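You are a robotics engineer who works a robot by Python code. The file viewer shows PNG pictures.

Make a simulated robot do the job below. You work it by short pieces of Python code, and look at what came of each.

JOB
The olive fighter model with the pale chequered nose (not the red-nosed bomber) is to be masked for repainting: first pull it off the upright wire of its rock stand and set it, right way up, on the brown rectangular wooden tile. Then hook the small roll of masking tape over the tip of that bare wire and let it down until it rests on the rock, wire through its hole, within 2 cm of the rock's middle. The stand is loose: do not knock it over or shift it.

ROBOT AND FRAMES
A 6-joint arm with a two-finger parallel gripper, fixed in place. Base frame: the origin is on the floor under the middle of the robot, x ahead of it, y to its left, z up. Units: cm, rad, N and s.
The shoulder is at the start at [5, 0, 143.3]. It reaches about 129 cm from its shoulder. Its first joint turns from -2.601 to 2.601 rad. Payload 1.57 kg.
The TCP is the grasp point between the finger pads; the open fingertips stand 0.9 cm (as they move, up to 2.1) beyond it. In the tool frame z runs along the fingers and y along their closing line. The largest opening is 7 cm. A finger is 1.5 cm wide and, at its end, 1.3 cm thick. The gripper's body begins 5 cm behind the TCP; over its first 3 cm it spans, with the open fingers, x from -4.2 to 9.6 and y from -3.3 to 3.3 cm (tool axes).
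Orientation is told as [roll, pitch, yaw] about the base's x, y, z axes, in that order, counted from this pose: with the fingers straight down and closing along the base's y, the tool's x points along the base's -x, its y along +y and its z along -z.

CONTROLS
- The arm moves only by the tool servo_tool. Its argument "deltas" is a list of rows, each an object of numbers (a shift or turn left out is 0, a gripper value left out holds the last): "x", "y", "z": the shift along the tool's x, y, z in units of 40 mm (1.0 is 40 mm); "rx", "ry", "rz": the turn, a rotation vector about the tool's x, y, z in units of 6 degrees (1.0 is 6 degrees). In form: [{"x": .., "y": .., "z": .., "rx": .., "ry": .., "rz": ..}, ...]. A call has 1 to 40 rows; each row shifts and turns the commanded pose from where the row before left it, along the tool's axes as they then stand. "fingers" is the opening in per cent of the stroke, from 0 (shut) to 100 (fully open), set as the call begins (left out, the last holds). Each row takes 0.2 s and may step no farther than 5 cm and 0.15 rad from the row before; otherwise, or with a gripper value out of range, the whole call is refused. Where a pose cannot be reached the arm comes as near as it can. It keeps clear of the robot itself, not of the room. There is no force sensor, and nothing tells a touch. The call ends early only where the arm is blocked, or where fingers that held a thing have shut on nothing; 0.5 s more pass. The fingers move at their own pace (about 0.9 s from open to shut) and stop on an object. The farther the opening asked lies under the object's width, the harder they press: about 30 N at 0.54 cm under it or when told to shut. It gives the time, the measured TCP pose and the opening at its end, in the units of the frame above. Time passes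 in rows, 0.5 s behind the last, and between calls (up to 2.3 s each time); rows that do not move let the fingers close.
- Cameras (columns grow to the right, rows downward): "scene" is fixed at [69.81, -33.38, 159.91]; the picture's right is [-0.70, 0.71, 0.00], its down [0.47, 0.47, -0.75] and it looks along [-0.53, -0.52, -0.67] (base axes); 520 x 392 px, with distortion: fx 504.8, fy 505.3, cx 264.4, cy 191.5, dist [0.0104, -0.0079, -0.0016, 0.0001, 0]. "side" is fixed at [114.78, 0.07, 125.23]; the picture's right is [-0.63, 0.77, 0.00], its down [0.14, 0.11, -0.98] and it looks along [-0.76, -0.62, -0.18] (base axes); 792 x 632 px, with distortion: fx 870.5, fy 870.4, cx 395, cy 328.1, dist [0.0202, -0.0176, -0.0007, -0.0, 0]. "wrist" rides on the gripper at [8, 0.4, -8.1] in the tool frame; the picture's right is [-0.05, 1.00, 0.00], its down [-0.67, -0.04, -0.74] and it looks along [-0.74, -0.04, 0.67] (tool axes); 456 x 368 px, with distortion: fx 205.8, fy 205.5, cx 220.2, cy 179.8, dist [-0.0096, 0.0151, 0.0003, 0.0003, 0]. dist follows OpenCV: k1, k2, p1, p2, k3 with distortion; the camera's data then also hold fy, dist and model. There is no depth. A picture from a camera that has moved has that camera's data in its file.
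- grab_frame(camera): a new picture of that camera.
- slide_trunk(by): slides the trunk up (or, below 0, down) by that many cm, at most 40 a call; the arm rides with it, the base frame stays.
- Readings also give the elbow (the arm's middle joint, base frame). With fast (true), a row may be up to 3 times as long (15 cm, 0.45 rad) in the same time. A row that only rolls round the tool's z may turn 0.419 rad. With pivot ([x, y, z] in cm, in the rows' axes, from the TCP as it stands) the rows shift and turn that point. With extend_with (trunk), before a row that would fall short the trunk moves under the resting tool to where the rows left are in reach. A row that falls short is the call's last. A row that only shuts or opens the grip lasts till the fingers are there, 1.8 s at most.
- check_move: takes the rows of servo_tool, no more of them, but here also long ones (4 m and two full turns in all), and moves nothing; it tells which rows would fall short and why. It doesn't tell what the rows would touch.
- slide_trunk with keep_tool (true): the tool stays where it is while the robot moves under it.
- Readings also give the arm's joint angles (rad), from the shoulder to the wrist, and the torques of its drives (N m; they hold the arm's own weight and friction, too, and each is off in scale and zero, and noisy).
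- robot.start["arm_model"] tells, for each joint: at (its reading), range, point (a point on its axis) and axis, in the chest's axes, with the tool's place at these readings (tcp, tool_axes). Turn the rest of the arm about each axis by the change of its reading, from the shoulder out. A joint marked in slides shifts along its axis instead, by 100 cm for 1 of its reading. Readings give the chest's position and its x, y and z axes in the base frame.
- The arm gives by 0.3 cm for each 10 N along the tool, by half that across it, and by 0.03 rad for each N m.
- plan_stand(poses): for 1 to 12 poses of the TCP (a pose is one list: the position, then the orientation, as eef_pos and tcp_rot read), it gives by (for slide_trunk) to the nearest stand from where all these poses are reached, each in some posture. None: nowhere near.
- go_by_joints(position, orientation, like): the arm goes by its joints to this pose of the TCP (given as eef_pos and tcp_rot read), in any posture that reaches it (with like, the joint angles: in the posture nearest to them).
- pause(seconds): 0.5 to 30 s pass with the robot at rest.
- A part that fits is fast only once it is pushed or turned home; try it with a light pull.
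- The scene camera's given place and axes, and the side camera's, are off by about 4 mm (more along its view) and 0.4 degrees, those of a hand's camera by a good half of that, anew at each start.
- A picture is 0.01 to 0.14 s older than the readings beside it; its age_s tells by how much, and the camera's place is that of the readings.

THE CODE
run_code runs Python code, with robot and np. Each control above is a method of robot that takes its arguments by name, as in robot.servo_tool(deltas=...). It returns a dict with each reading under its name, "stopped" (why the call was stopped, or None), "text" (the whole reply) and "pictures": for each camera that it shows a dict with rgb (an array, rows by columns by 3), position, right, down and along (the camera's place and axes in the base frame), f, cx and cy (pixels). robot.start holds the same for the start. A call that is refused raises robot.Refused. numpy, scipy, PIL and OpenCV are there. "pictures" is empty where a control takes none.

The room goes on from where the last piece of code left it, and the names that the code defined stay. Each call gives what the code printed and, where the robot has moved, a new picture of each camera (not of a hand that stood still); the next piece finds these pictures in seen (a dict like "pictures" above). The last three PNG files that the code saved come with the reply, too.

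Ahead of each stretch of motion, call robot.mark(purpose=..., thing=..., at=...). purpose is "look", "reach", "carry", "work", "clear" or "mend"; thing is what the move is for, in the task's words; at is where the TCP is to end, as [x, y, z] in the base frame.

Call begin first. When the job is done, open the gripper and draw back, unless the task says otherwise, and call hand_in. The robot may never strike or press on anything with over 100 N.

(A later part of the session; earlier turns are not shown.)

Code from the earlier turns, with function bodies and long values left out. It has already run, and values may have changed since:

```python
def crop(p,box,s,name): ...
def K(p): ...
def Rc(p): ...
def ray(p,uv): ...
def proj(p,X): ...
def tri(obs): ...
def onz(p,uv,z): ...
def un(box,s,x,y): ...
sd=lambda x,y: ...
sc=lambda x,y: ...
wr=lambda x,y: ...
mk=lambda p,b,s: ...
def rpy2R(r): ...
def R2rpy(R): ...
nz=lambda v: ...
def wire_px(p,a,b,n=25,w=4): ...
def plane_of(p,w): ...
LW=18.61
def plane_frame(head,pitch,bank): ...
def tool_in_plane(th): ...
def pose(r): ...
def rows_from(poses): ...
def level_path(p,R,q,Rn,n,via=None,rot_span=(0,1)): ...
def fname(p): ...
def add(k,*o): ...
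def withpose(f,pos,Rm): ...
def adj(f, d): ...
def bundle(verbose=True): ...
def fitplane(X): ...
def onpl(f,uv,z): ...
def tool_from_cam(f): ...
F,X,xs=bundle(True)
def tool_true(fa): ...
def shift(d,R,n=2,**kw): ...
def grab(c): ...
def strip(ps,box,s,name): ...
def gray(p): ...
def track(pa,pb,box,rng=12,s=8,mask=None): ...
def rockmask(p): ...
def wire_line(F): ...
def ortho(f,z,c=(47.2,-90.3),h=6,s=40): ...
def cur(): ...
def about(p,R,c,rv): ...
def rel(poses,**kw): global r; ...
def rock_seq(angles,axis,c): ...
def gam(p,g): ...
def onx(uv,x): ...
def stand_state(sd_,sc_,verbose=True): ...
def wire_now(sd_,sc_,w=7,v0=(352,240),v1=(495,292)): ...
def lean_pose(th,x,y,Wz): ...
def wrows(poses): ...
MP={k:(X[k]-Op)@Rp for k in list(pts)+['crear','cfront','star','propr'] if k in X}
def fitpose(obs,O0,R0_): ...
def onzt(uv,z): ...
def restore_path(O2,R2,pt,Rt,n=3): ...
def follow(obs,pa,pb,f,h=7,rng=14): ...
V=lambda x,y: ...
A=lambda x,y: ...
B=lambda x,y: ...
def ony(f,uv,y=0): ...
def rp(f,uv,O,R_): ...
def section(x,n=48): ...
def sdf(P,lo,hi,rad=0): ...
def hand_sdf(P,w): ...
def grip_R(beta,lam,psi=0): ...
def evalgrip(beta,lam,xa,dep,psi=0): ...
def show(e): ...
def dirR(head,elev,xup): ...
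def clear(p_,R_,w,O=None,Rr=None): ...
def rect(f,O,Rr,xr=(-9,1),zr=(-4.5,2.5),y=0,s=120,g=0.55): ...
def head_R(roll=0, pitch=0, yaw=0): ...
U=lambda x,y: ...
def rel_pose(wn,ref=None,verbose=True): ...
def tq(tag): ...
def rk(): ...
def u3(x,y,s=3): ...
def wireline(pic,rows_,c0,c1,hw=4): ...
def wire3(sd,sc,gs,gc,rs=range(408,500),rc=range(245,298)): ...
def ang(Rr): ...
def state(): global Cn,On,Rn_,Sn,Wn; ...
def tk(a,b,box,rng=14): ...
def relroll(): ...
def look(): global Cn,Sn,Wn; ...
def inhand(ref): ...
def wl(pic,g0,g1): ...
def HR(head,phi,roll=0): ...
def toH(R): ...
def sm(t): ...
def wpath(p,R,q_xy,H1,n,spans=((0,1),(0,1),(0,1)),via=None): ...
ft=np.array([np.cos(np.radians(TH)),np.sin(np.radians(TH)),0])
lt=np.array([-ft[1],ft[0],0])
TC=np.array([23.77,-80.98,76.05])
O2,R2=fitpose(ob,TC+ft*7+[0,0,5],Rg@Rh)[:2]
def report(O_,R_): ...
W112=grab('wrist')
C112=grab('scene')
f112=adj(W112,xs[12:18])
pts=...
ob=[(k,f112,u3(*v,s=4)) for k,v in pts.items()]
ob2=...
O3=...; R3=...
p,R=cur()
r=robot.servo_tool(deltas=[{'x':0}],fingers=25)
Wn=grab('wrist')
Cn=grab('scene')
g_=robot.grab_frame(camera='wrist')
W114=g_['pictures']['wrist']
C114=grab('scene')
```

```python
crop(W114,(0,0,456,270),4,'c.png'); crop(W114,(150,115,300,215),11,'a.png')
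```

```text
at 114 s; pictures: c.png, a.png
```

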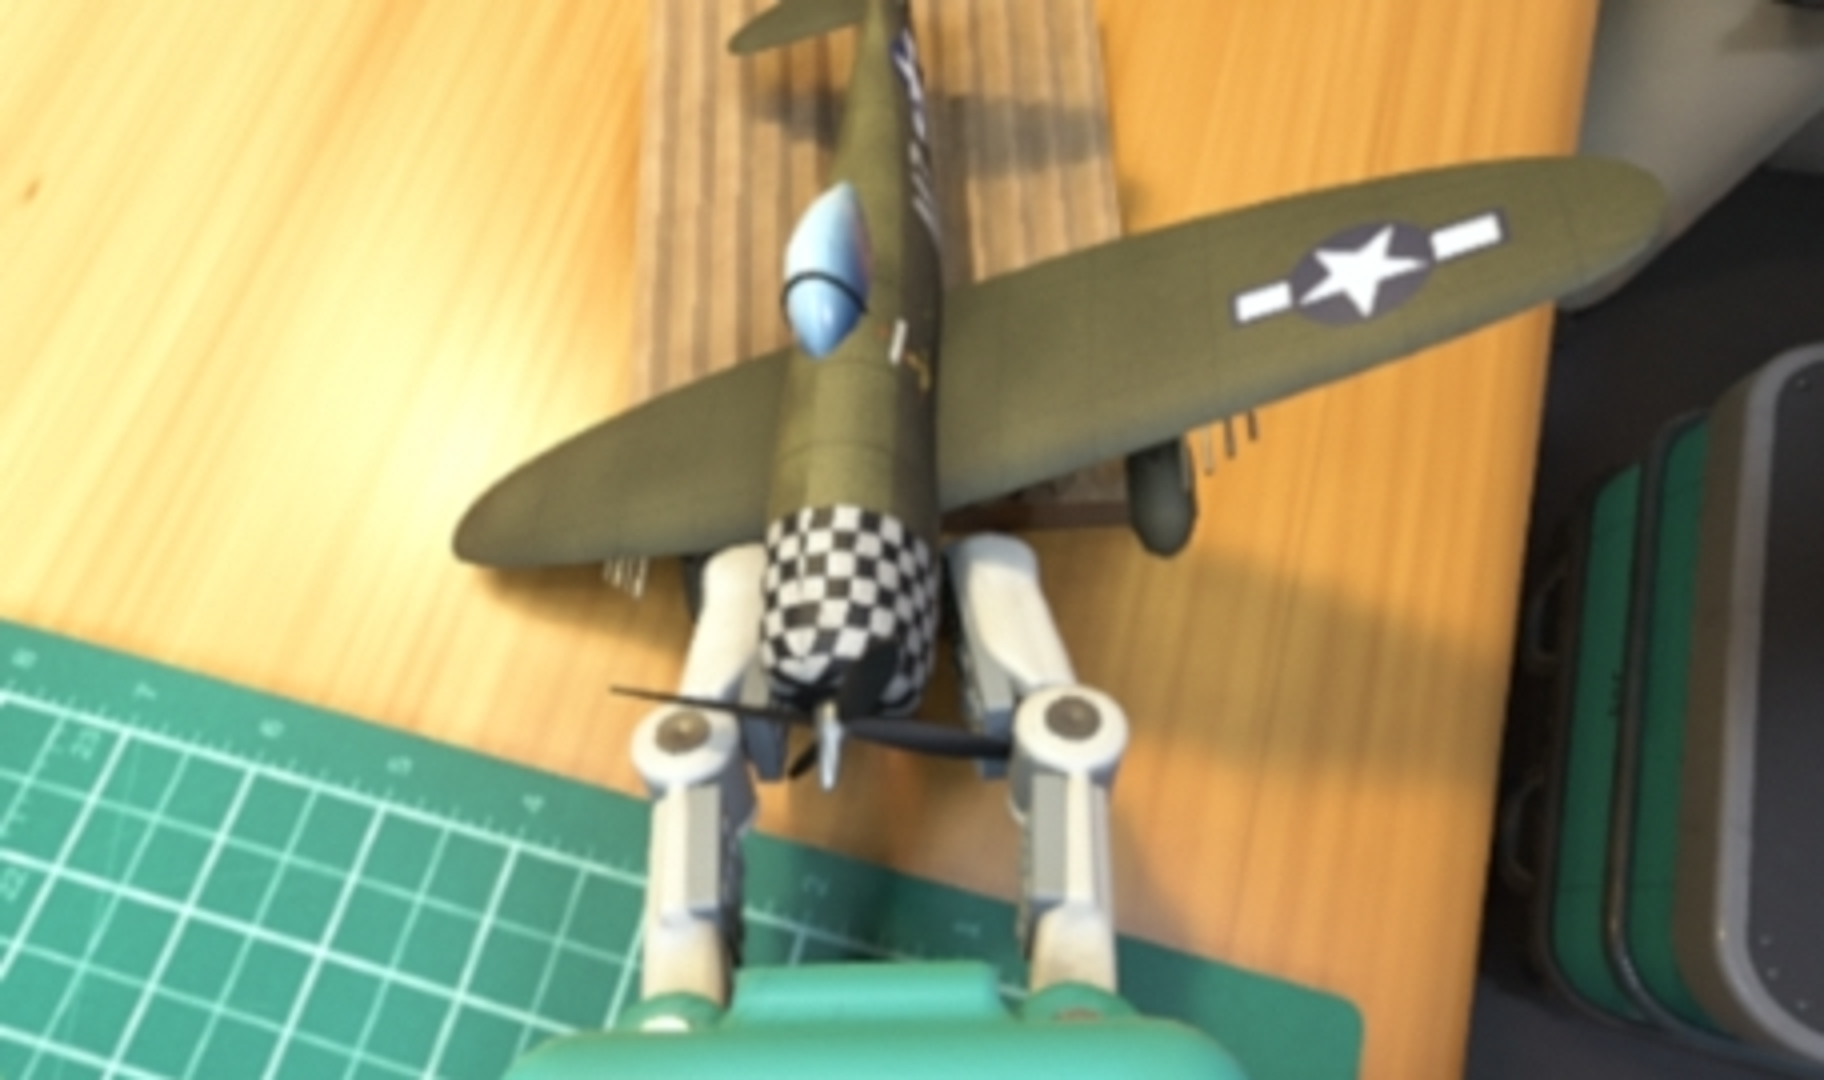

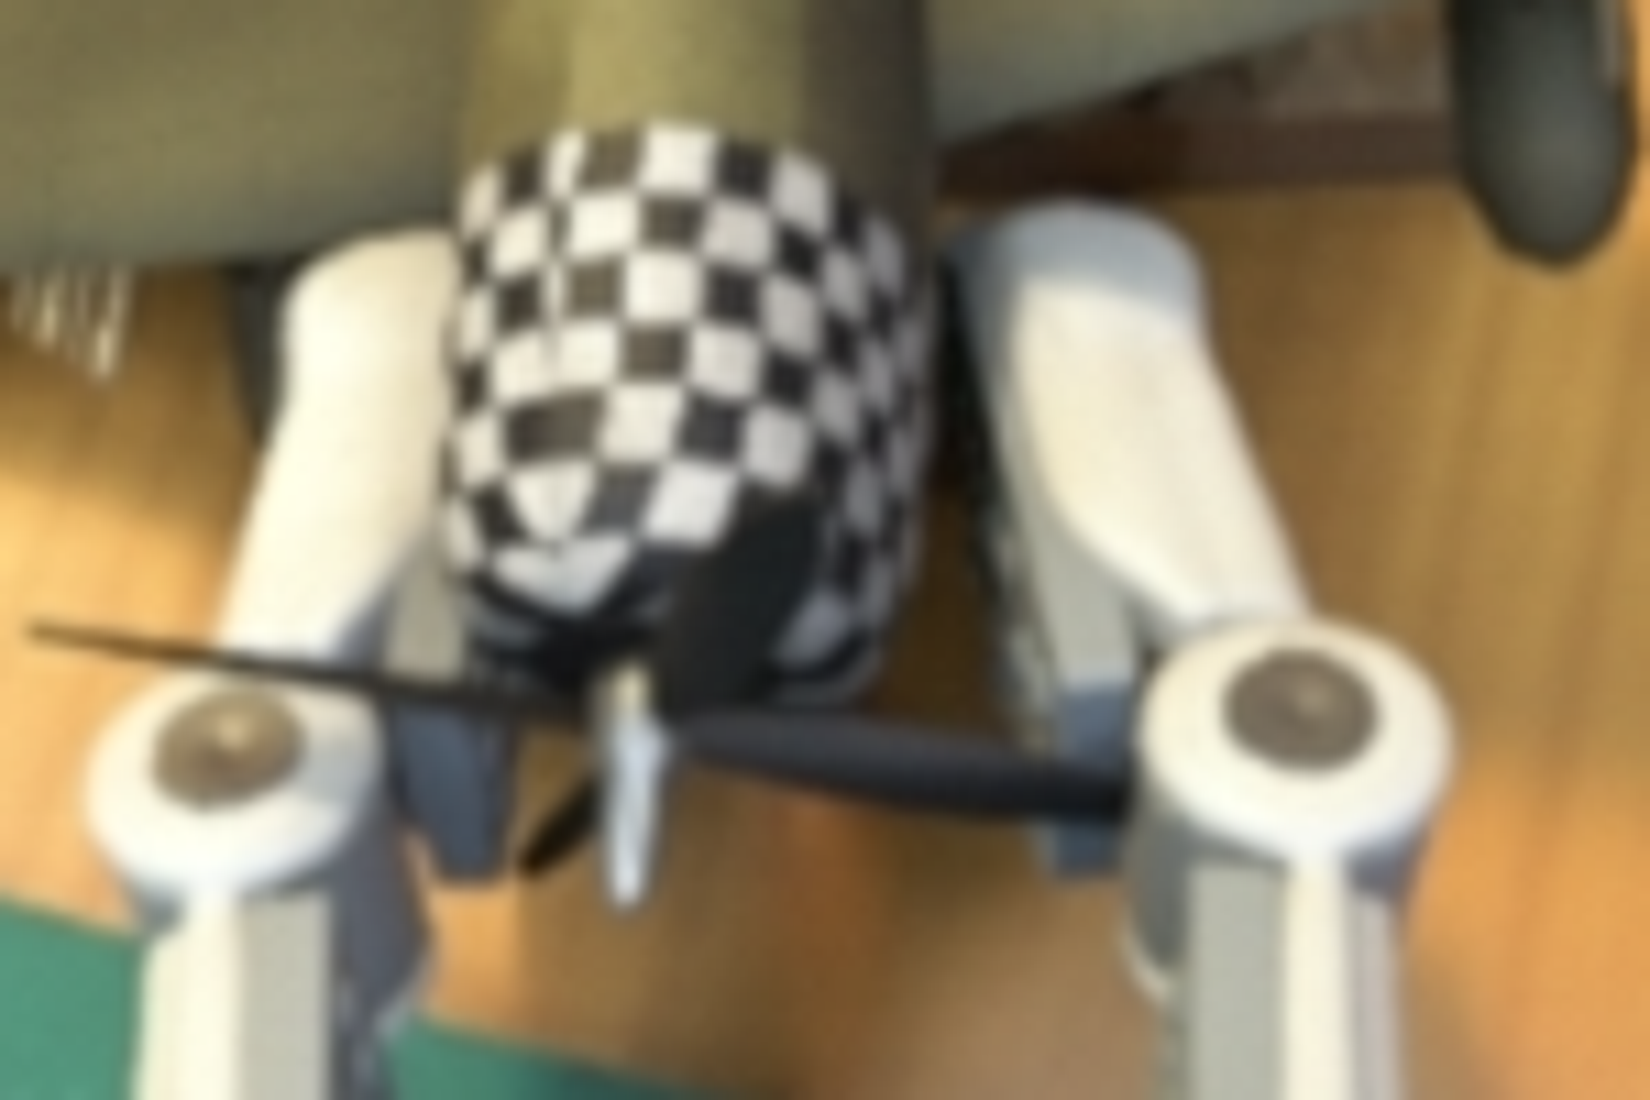

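```python
f114=adj(W114,xs[12:18])
pts={'rtip':(452,543),'ltip':(1664,200),'rstab':(728,46),'star':(1363,273),'spinner':(827,787),'cfront':(819,357),'crear':(845,180)}
ob=[(k,f114,u3(*v,s=4)) for k,v in pts.items()]
ob2=ob+[(k,F['scene'],un((200,240),7,v[0]-840,v[1])) for k,v in {'rtip':(897,295),'ltip':(1394,415),'fin':(1289,86),'rstab':(1199,138),'lstab':(1384,171),'star':(1320,400)}.items()]
pt,Rt=tool_true(f114)
O4,R4=fitpose(ob2,O3,R3)[:2]
report(O4,R4); print((pt-TC)@ft,(pt-TC)@lt,pt[2]-76.05)
```

```text
rms 1.69
bank,pitch,head [21.71  5.92 13.37]
   rudder [-3.5   0.68  1.5 ] tool [ 5.73  0.69 11.27]
   twheel [-0.93  0.78  1.06] tool [4.13 0.8  9.21]
   lstab [-3.09  3.51  3.27] tool [ 7.11  3.51 10.07]
   rstab [-3.24 -2.62  0.83] tool [ 5.   -2.6  11.38]
   ltip [6.02 7.72 5.63] tool [4.93 7.7  0.91]
   rtip [ 5.62 -7.69 -0.51] tool [-0.38 -7.68  4.2 ]
   lbomb [5.92 4.01 2.26] tool [1.98 4.01 2.59]
   rbomb [ 5.75 -2.68 -0.41] tool [-0.32 -2.66  4.02]
   lTE [3.97 3.13 2.96] tool [3.51 3.13 3.99]
   le [7.49 0.16 2.08] tool [1.07 0.16 1.3 ]
   com [ 5.21 -0.    2.64] tool [ 2.63 -0.    3.06]
   spinner [11.13 -0.51  3.53] tool [ 0.64 -0.52 -2.58]
   propbot [10.76  1.01  1.44] tool [-1.03  1.01 -1.28]
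   propr [10.46 -2.5   2.04] tool [-0.38 -2.51 -1.29]
   collar [5.04 0.68 0.94] tool [1.21 0.69 4.01]
   tank [7.53 0.57 1.05] tool [0.15 0.57 1.75]
9.144068964081118 0.0029859894940311945 1.7535415108340828
at 114 s; pictures: none, as the robot has not moved
```

```python
p,R=cur(); wc=p-LW*R[:,2]
poses=[]
for a_,s_ in [(0,0),(0.6,0),(1,0.1),(1,0.35),(1,0.65),(0.8,0.88),(0.3,0.97),(0,1.0)]:
    q,Rq=about(p,R,wc,lt*np.radians(2.0*a_))
    poses.append((q+(-ft*3.8-lt*0.45)*s_,Rq))
robot.mark(purpose='mend',thing='olive fighter model on the brown wooden tile',at=[float(v) for v in poses[-1][0]])
rel(poses); tq('back to middle')
Wn=grab('wrist'); Cn=grab('scene')
crop(Wn,(0,0,456,270),4,'c.png'); strip([C114,Cn],(200,220,320,330),7,'b.png')
```

```text
back to middle 115.5 [29.22, -79.91, 77.73] 2.19 [0.62, 0.06, -0.35, -0.34, -1.04, -0.02, -0.01] [-1.077, -1.737, -1.485] None
at 115 s; pictures: scene, wrist, side, c.png, b.png
```

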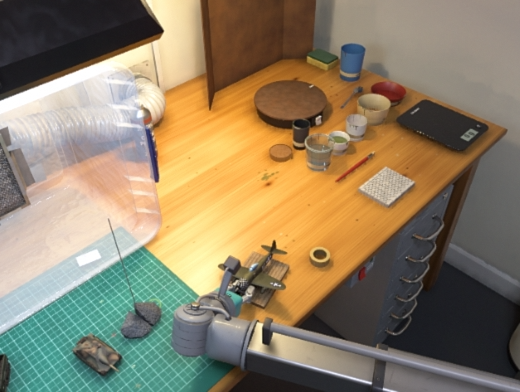

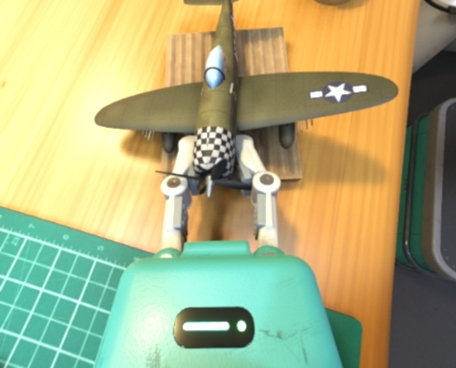

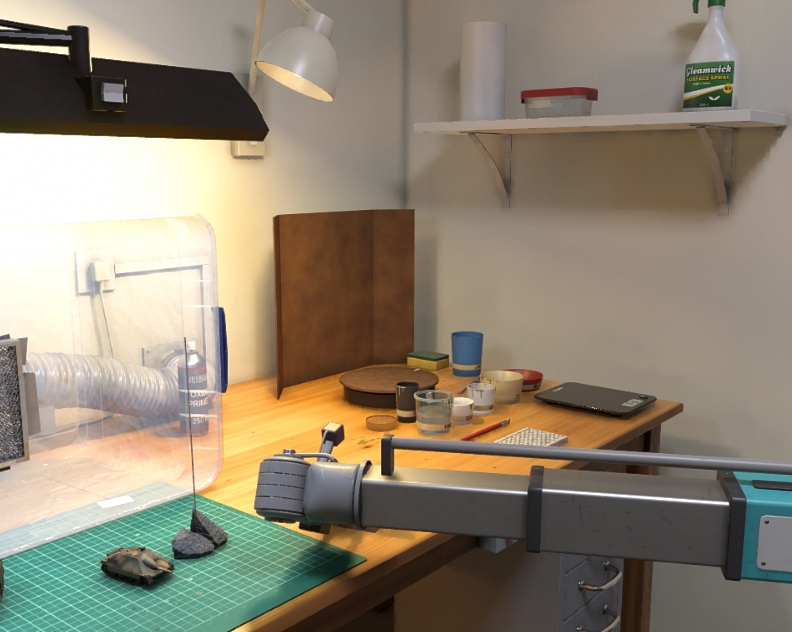

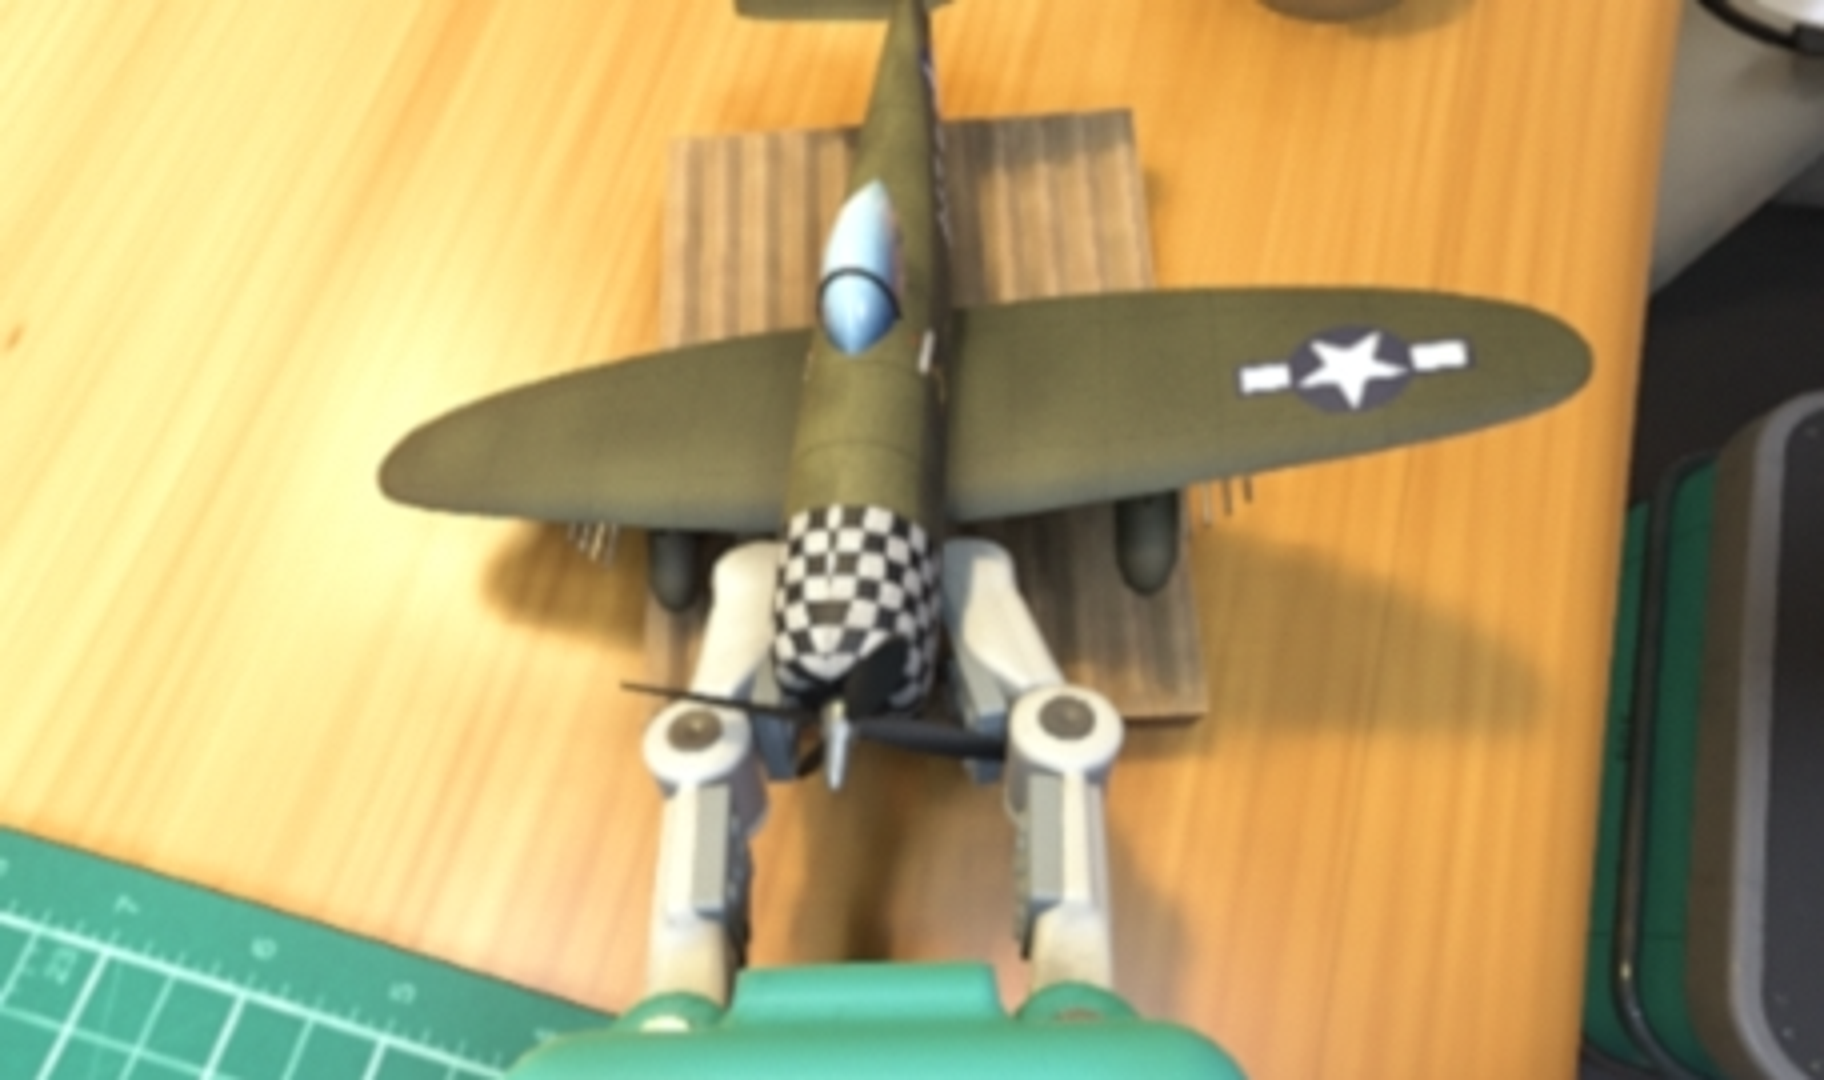

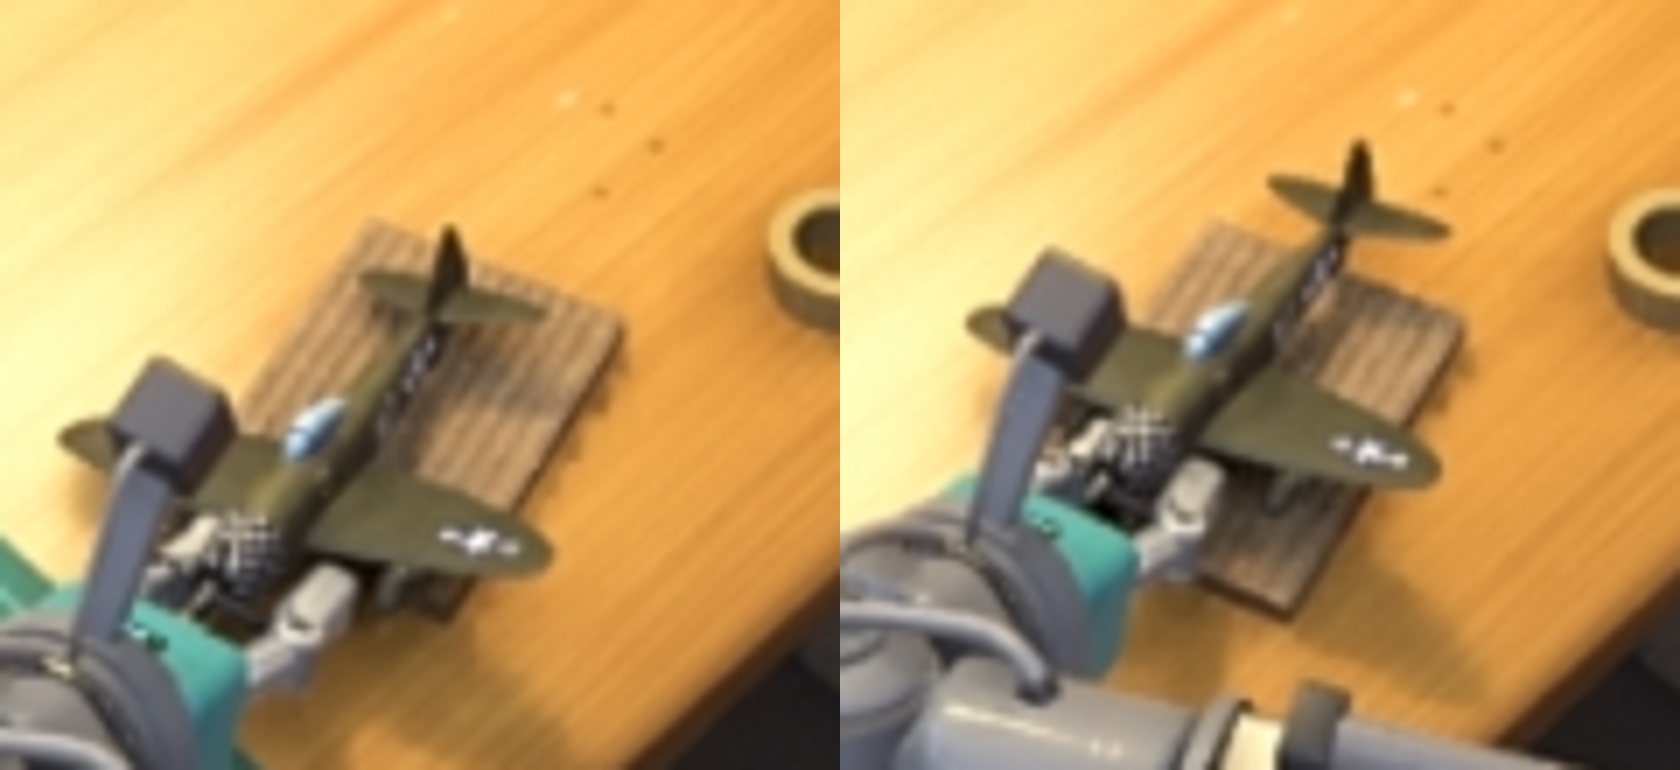

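```python
C115=grab('scene')
robot.mark(purpose='clear',thing='olive fighter model on the brown wooden tile',at=[float(v) for v in cur()[0]+[0,0,6]])
r=robot.servo_tool(deltas=[{'y':0.05}],fingers=43); tq('open')
Wn=grab('wrist'); Cn=grab('scene')
```

```text
open 116.1 [29.2, -79.47, 77.82] 2.97 [0.06, 0.05, 0.16, -0.05, -1.06, -0.14, -0.02] [-1.077, -1.733, -1.478] None
at 116 s; pictures: scene, wrist, side
```

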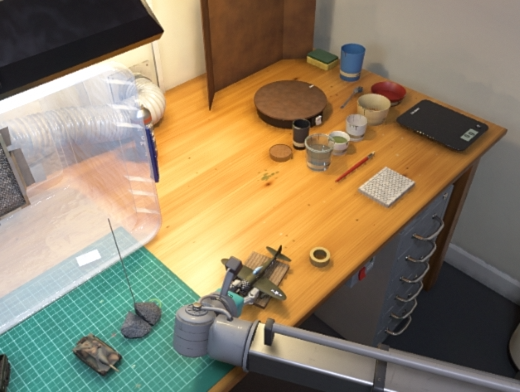

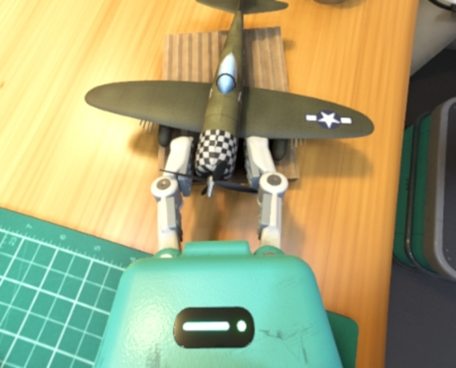

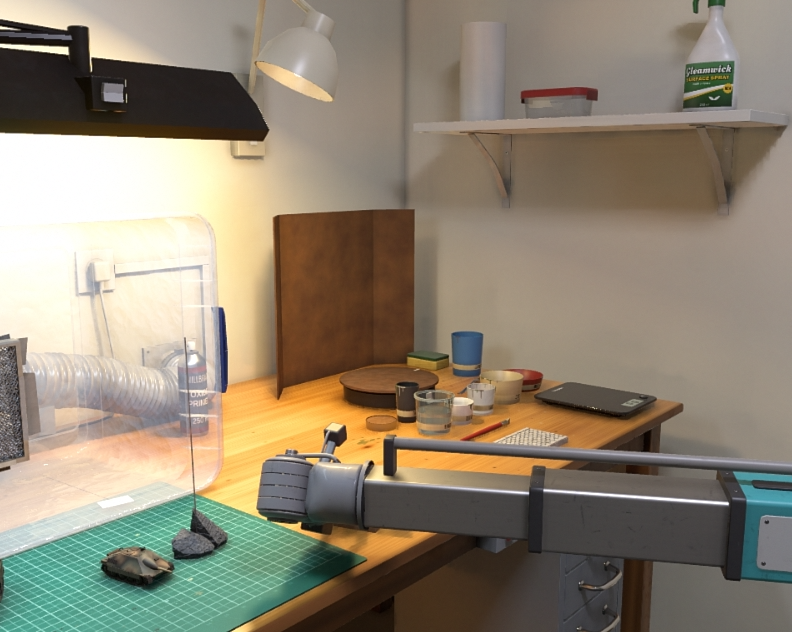

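```python
W116=grab('wrist'); C116=grab('scene')
crop(W116,(0,0,456,270),4,'c.png'); strip([C115,C116],(200,220,320,330),7,'b.png'); crop(W116,(150,115,300,215),9,'a.png')
```

```text
at 116 s; pictures: c.png, b.png, a.png
```

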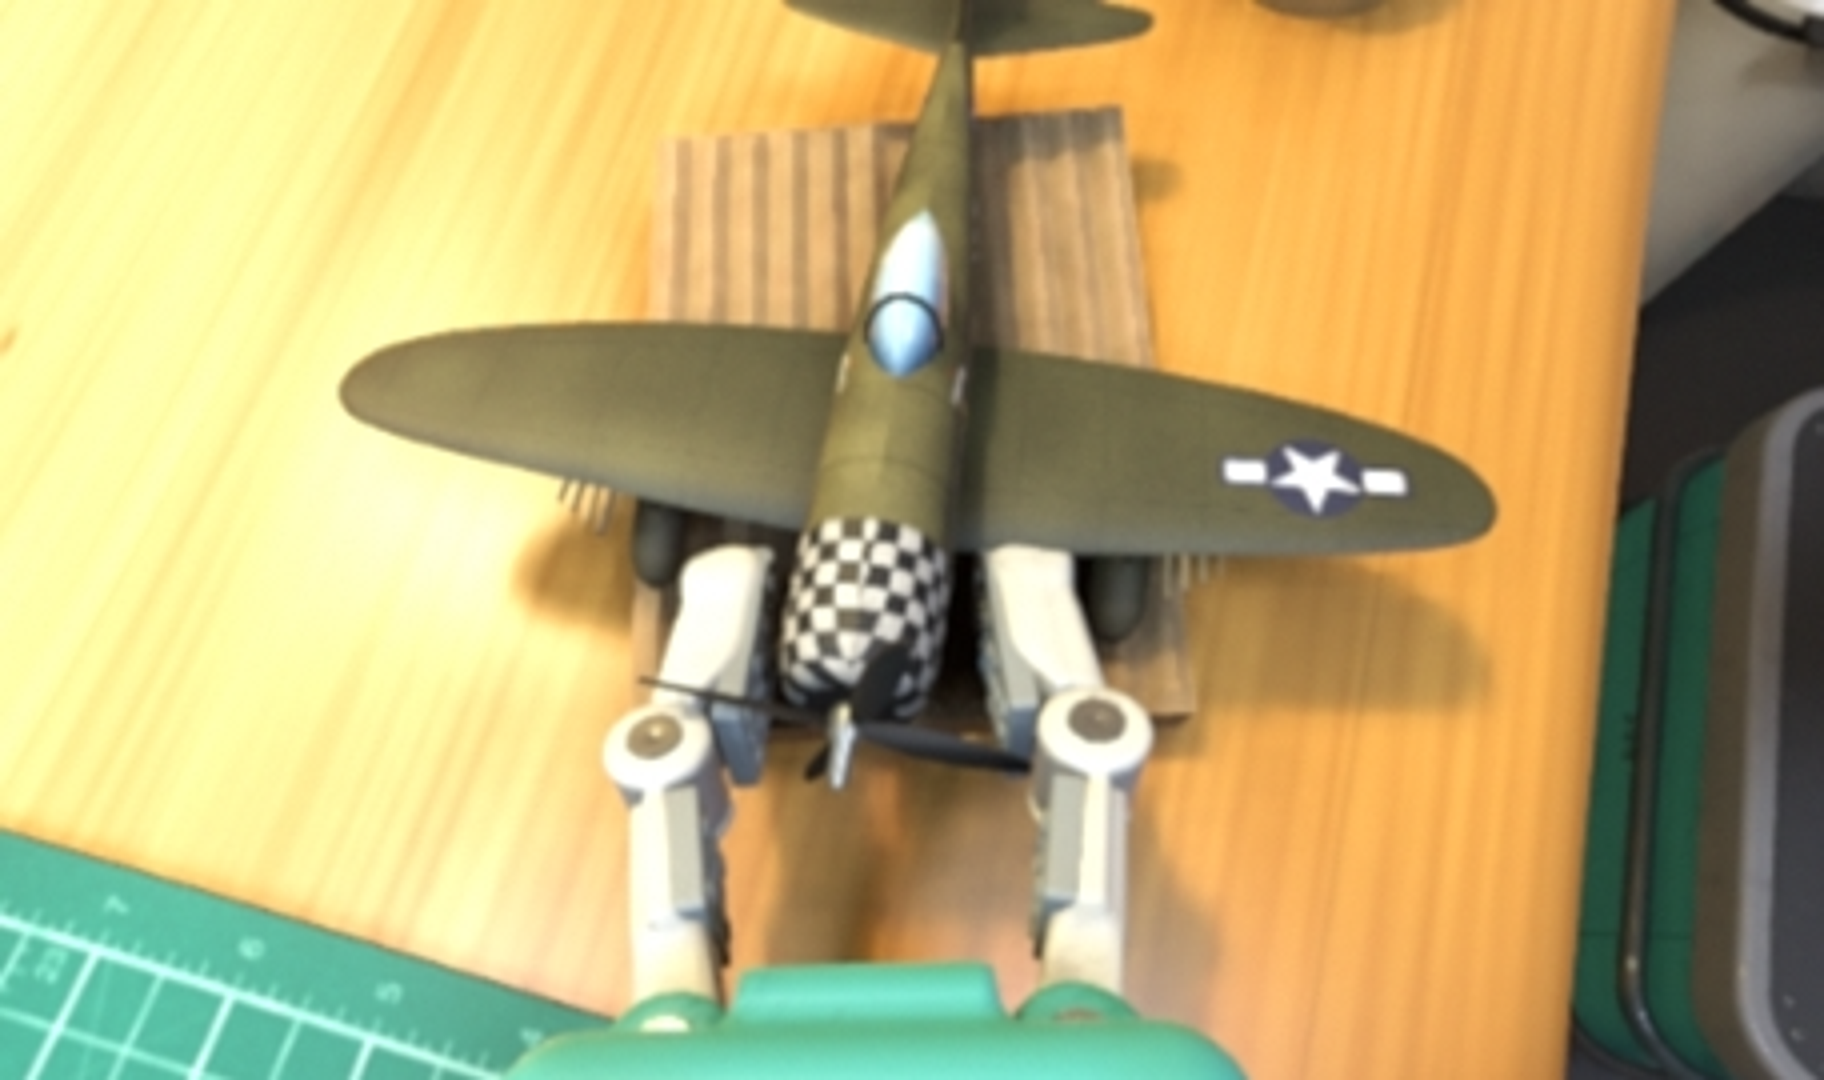

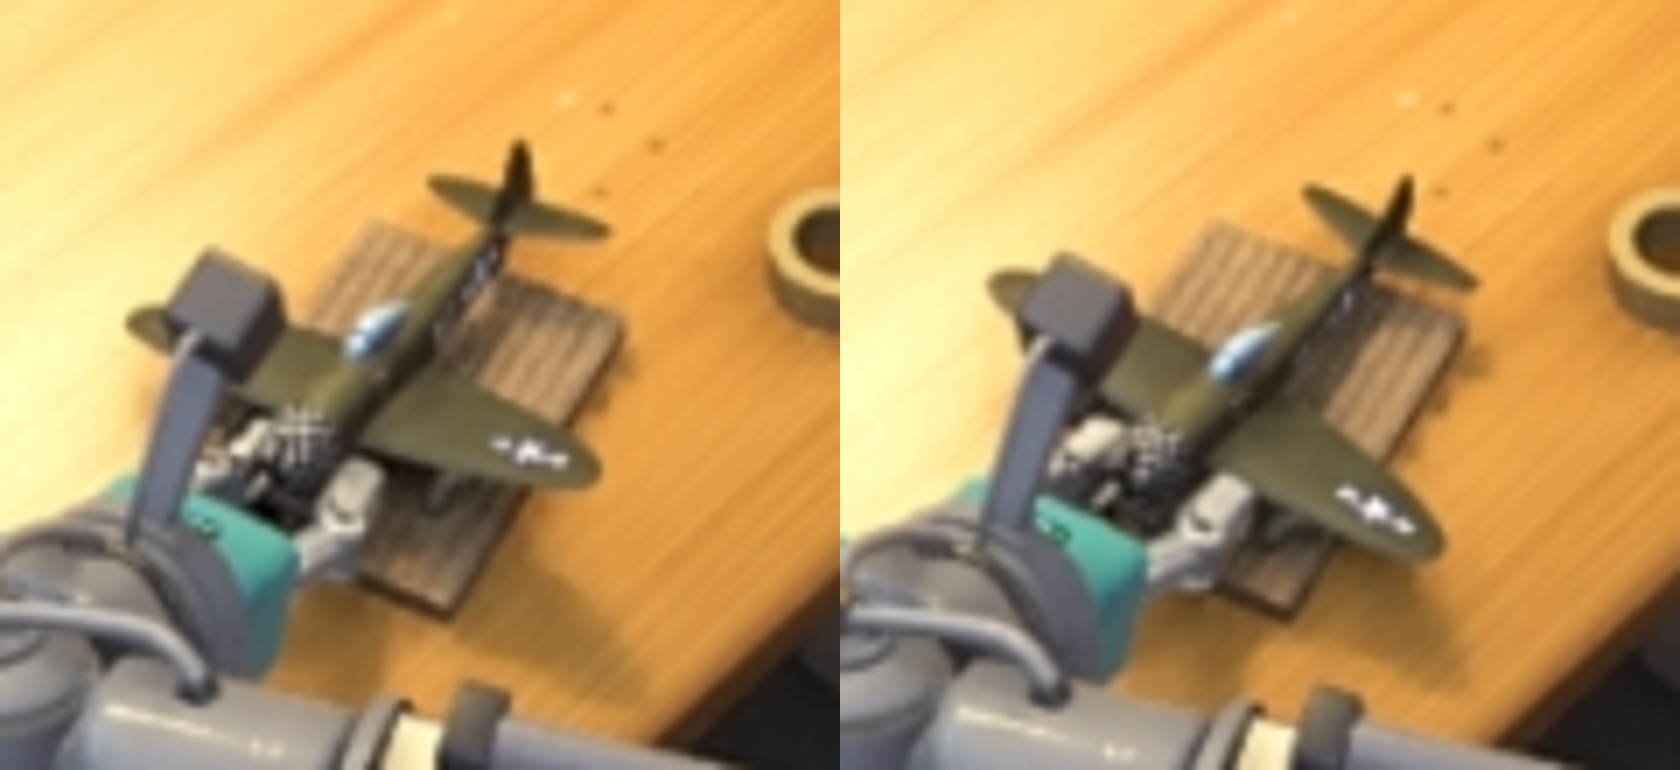

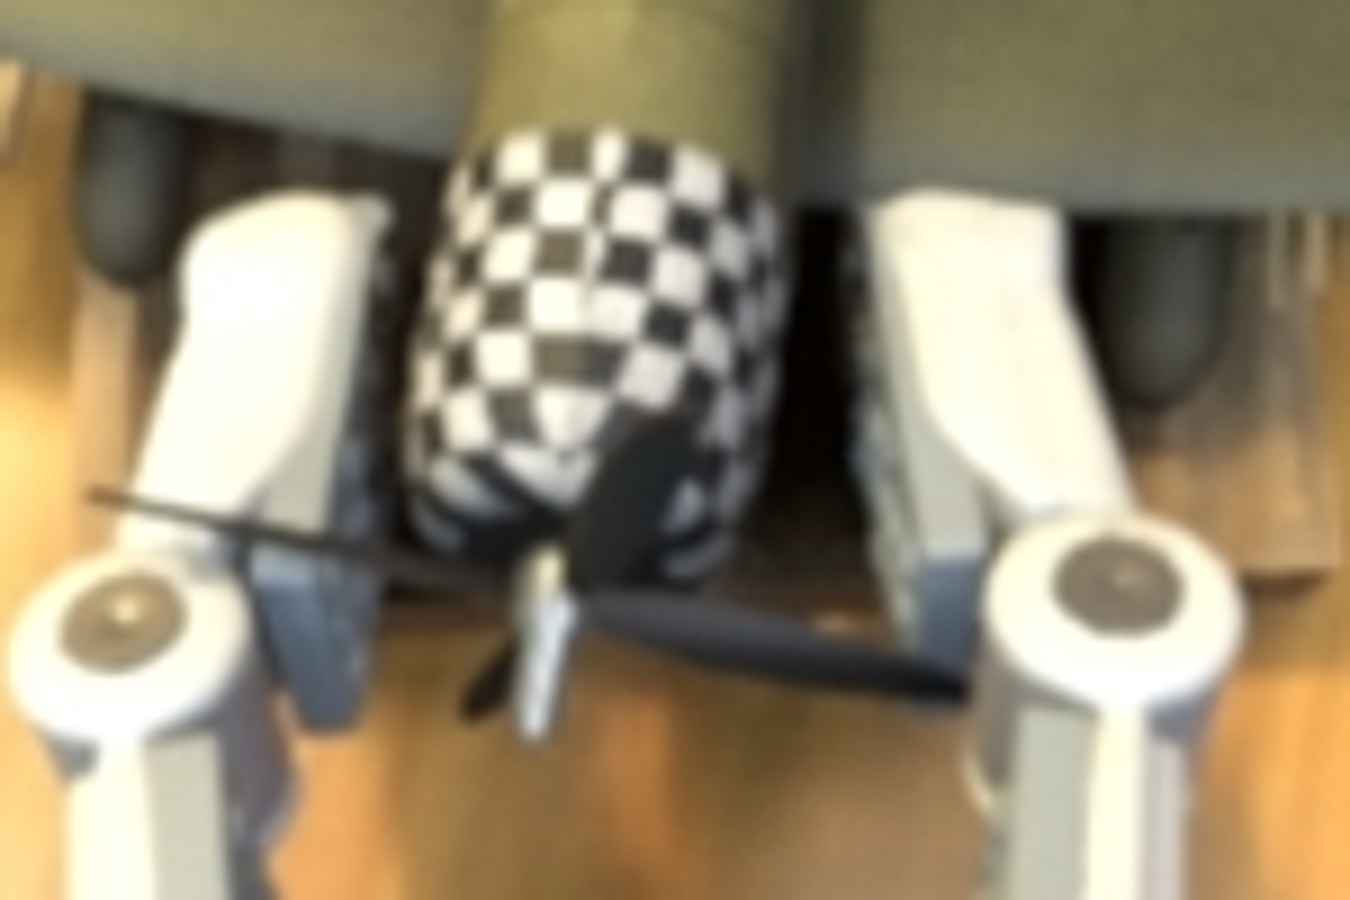

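```python
f116=adj(W116,xs[12:18])
pts={'rtip':(339,392),'ltip':(1498,511),'lstab':(1153,20),'star':(1316,478),'spinner':(836,787),'cfront':(897,377),'crear':(926,209)}
ob=[(k,f116,u3(*v,s=4)) for k,v in pts.items()]
ob2=ob+[(k,F['scene'],un((200,220),7,v[0]-840,v[1])) for k,v in {'rtip':(989,281),'ltip':(1443,551),'fin':(1409,175),'rstab':(1304,188),'lstab':(1477,286),'star':(1376,510)}.items()]
pt,Rt=tool_true(f116)
O5,R5=fitpose(ob2,O3-ft*4,R3)[:2]
report(O5,R5); print((pt-TC)@ft,(pt-TC)@lt,pt[2]-76.05)
obsb=[u3(1033,769,4),u3(893,641,4),u3(638,679,4),u3(806,779,4)]
def blade(a,rad=2.49): return np.array([-0.68,rad*np.cos(a),rad*np.sin(a)])
sp=np.array(u3(836,787,4))-proj(f116,O5).ravel()
best=min(((sum(np.sum((np.array(o)-0.6*sp-proj(f116,O5+R5@blade(np.radians(a+90*i))).ravel())**2) for i,o in enumerate(obsb)),a) for a in range(-60,30)))
print(best)
for i in range(4):
    print([np.round(Rt.T@(O5+R5@blade(np.radians(best[1]+90*i),rr)-pt),2) for rr in (0,1.2,1.8,2.49)])
```

```text
rms 0.87
bank,pitch,head [-1.03  6.52  8.19]
   rudder [-7.18  1.48  0.85] tool [ 5.04  1.85 11.53]
   twheel [-4.64  1.07  0.39] tool [3.44 1.43 9.5 ]
   lstab [-6.32  4.7   1.38] tool [ 5.12  5.06 10.51]
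   rstab [-7.37 -1.82  1.5 ] tool [ 5.69 -1.46 11.39]
   ltip [3.35 8.22 1.87] tool [1.01 8.58 1.74]
   rtip [ 0.72 -8.17  2.17] tool [ 2.46 -7.81  3.95]
   lbomb [2.6  3.55 0.19] tool [-0.13  3.91  3.2 ]
   rbomb [ 1.46 -3.56  0.32] tool [ 0.5  -3.2   4.16]
   lTE [0.61 3.28 1.19] tool [1.69 3.64 4.49]
   le [ 3.68 -0.25  1.5 ] tool [0.51 0.11 1.64]
   com [1.43 0.12 2.1 ] tool [2.09 0.48 3.34]
   spinner [ 7.28 -0.8   3.08] tool [ 0.2  -0.45 -2.28]
   propbot [ 6.98 -0.16  0.56] tool [-1.87  0.2  -0.84]
   propr [ 6.29 -3.1   2.48] tool [ 0.13 -2.75 -1.12]
   collar [1.24 0.12 0.27] tool [0.56 0.48 4.37]
   tank [ 3.7  -0.27  0.4 ] tool [-0.48  0.09  2.13]
5.362273903546003 -0.35868227825020205 1.8246817179085753
(np.float64(25.211305845564425), -15)
[array([ 0.45, -0.34, -1.66]), array([ 0.06,  0.79, -1.7 ]), array([-0.14,  1.36, -1.72]), array([-0.36,  2.01, -1.74])]
[array([ 0.45, -0.34, -1.66]), array([ 1.5 ,  0.  , -2.13]), array([ 2.02,  0.17, -2.36]), array([ 2.62,  0.37, -2.64])]
[array([ 0.45, -0.34, -1.66]), array([ 0.84, -1.48, -1.62]), array([ 1.03, -2.04, -1.6 ]), array([ 1.26, -2.69, -1.58])]
[array([ 0.45, -0.34, -1.66]), array([-0.6 , -0.68, -1.19]), array([-1.13, -0.86, -0.95]), array([-1.73, -1.05, -0.68])]
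at 116 s; pictures: none, as the robot has not moved
```

```python
p,R=cur(); wc=p-LW*R[:,2]
poses=[]
for a_,s_ in [(0,0),(0.15,0.15),(0.5,0.4),(0.85,0.7),(1,1.0)]:
    q,Rq=about(p,R,wc,lt*np.radians(4.0*a_))
    poses.append((q+(ft*1.0+lt*0.1)*s_,Rq))
robot.mark(purpose='clear',thing='olive fighter model on the brown wooden tile',at=[float(v) for v in poses[-1][0]+ft*4])
rel(poses,fingers=53); tq('slip out')
Wn=grab('wrist'); Cn=grab('scene')
print(tk(C116,Cn,(266,243,292,262)))
crop(Wn,(0,0,456,270),4,'c.png'); strip([C116,Cn],(200,220,320,330),7,'b.png')
```

```text
slip out 117.4 [29.54, -79.32, 78.99] 3.65 [-0.08, 0.02, 0.18, 0.36, -1.28, -0.17, 0.03] [-1.145, -1.752, -1.491] None
[-3.625 -0.75 ]
at 117 s; pictures: scene, wrist, side, c.png, b.png
```

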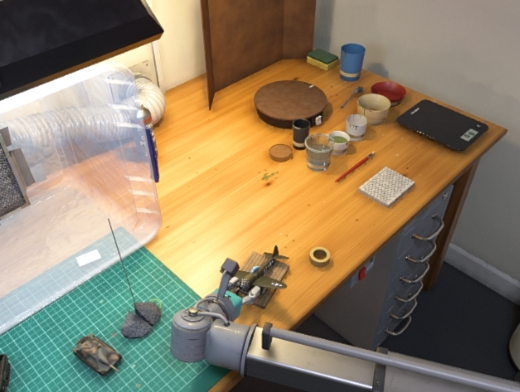

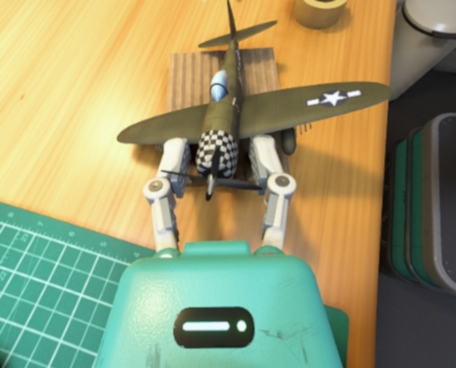

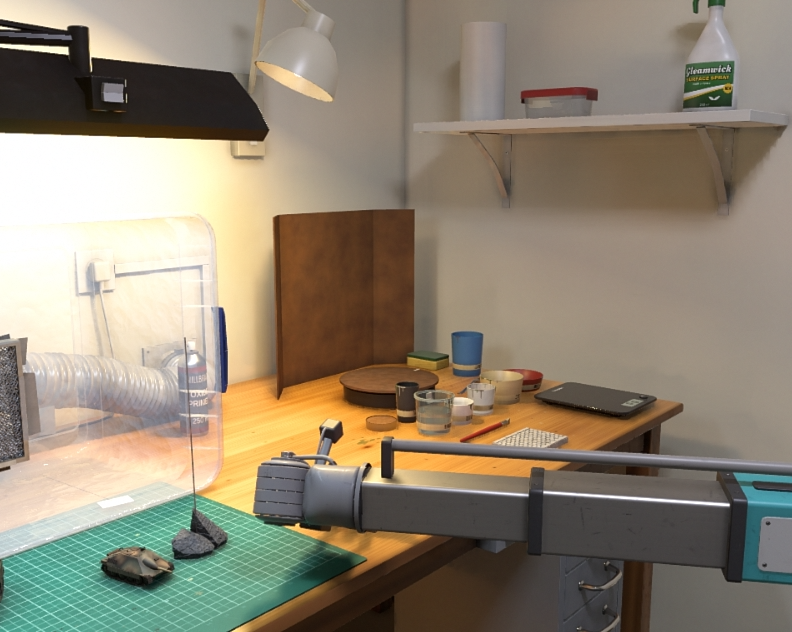

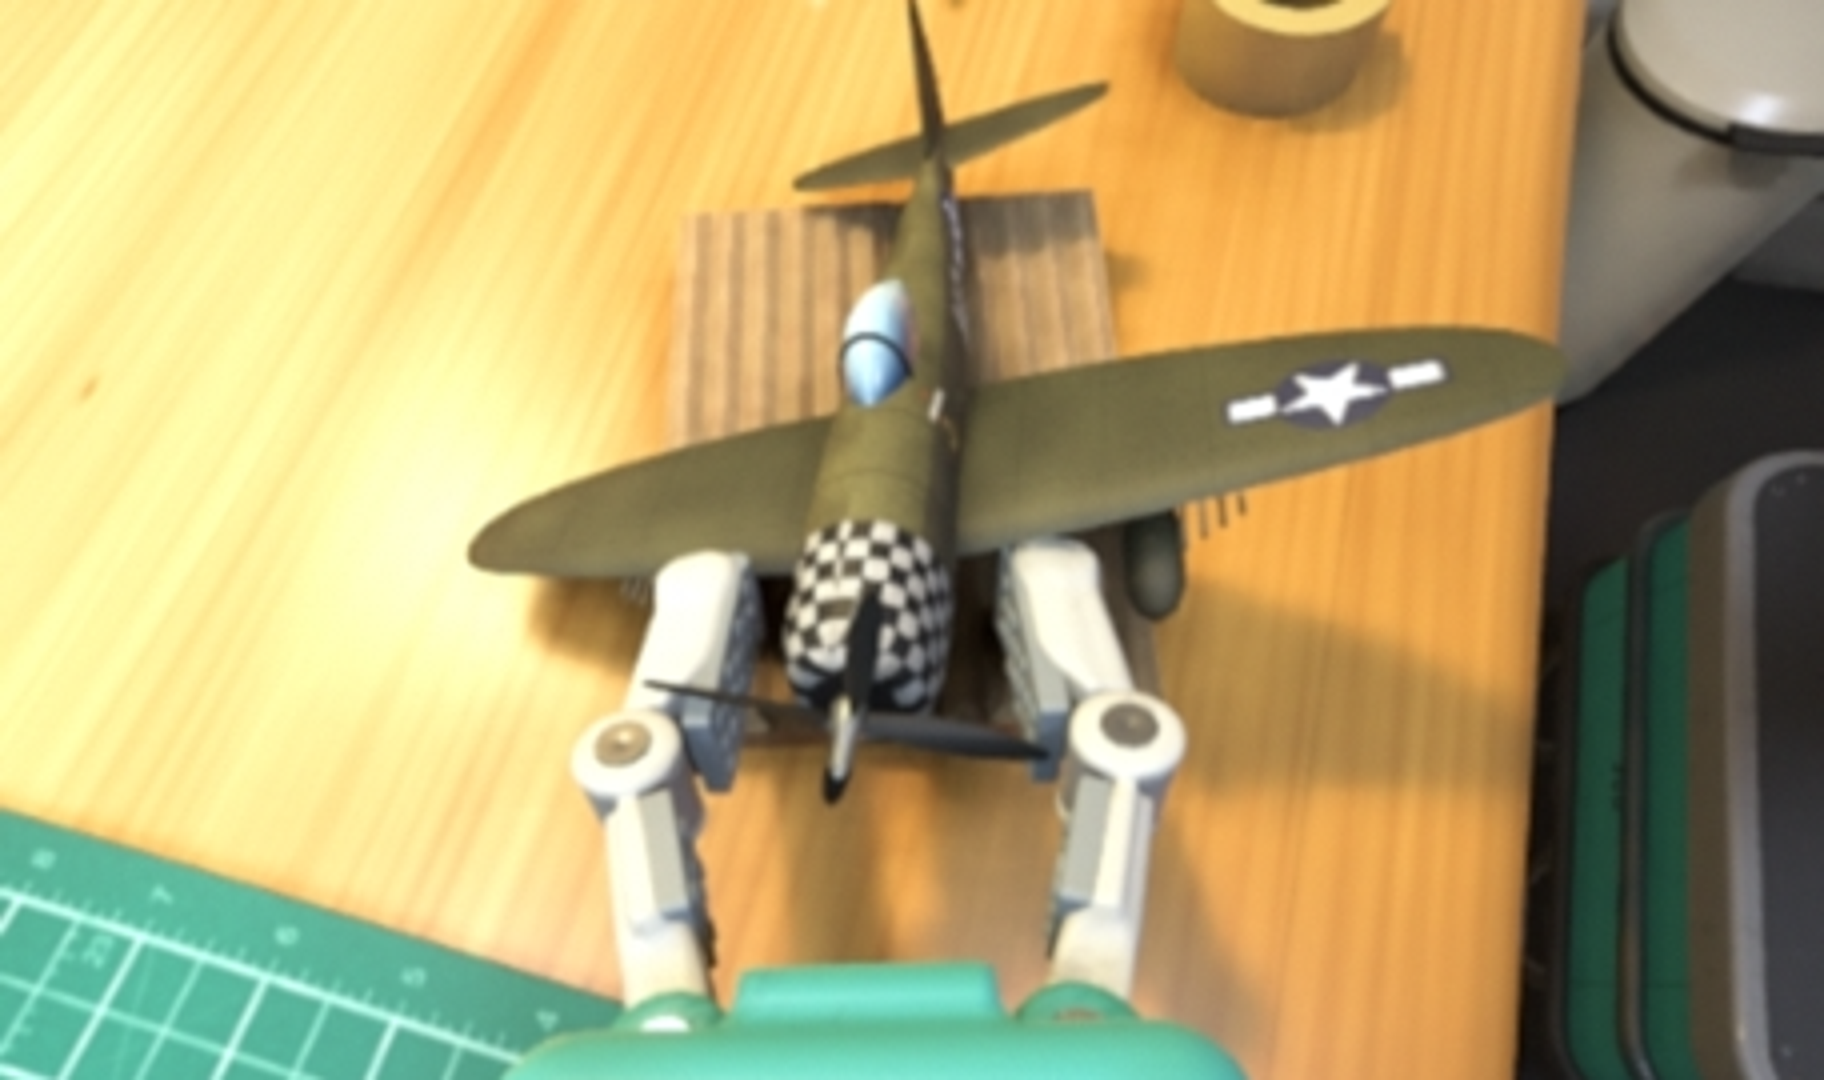

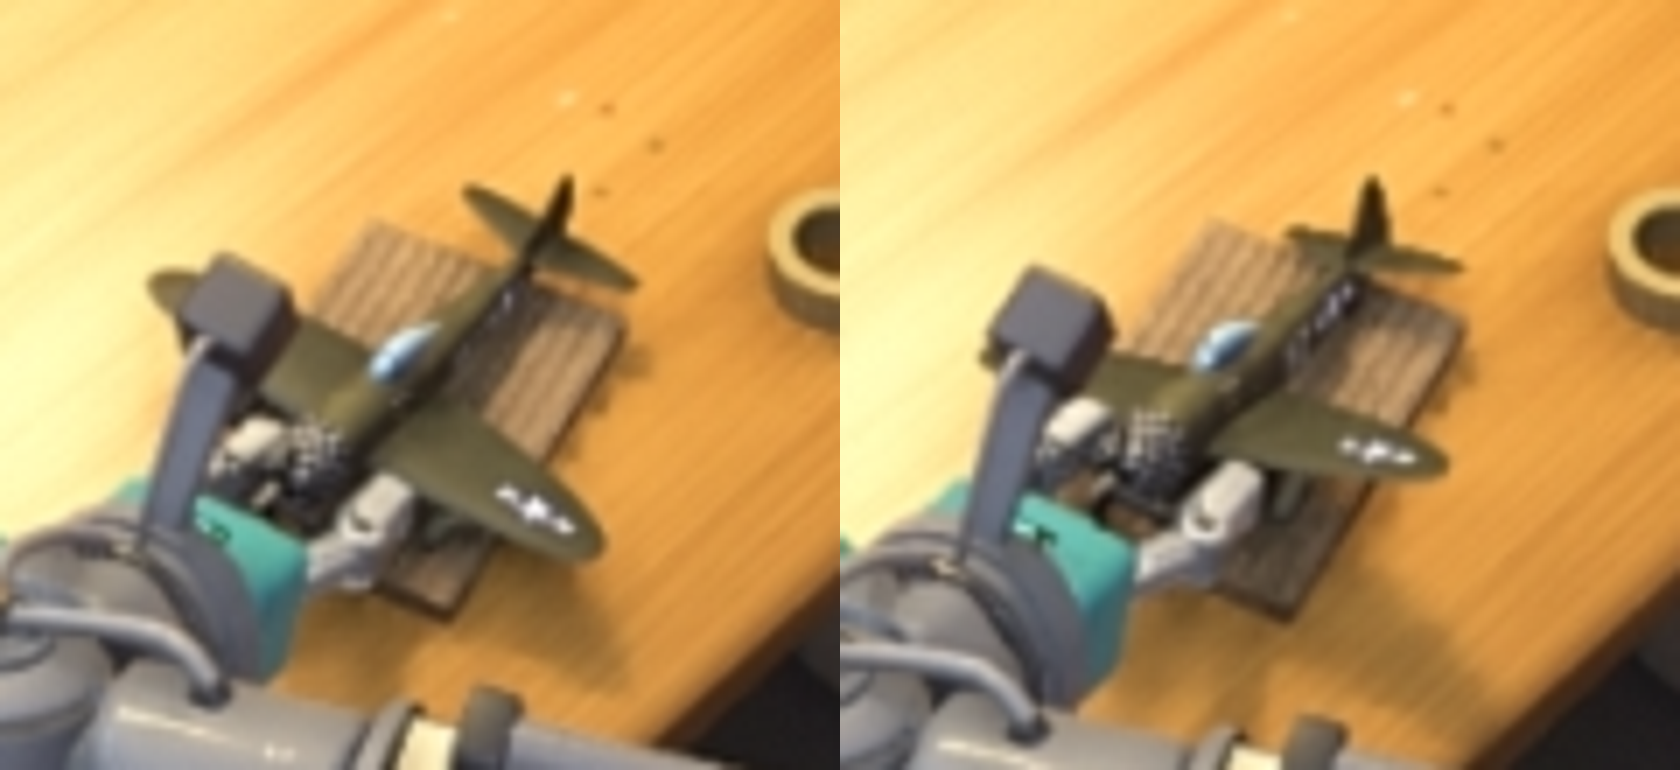

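```python
r=robot.servo_tool(deltas=[{'x':0}],fingers=67); tq('open')
Wn=grab('wrist'); Cn=grab('scene')
crop(Wn,(0,0,456,270),4,'c.png'); strip([C116,Cn],(200,220,320,330),7,'b.png')
```

```text
open 118.3 [29.55, -79.32, 79.0] 4.71 [0.23, 0.09, 0.02, 0.19, -1.21, -0.11, 0.01] [-1.145, -1.752, -1.491] None
at 118 s; pictures: scene, wrist, side, c.png, b.png
```

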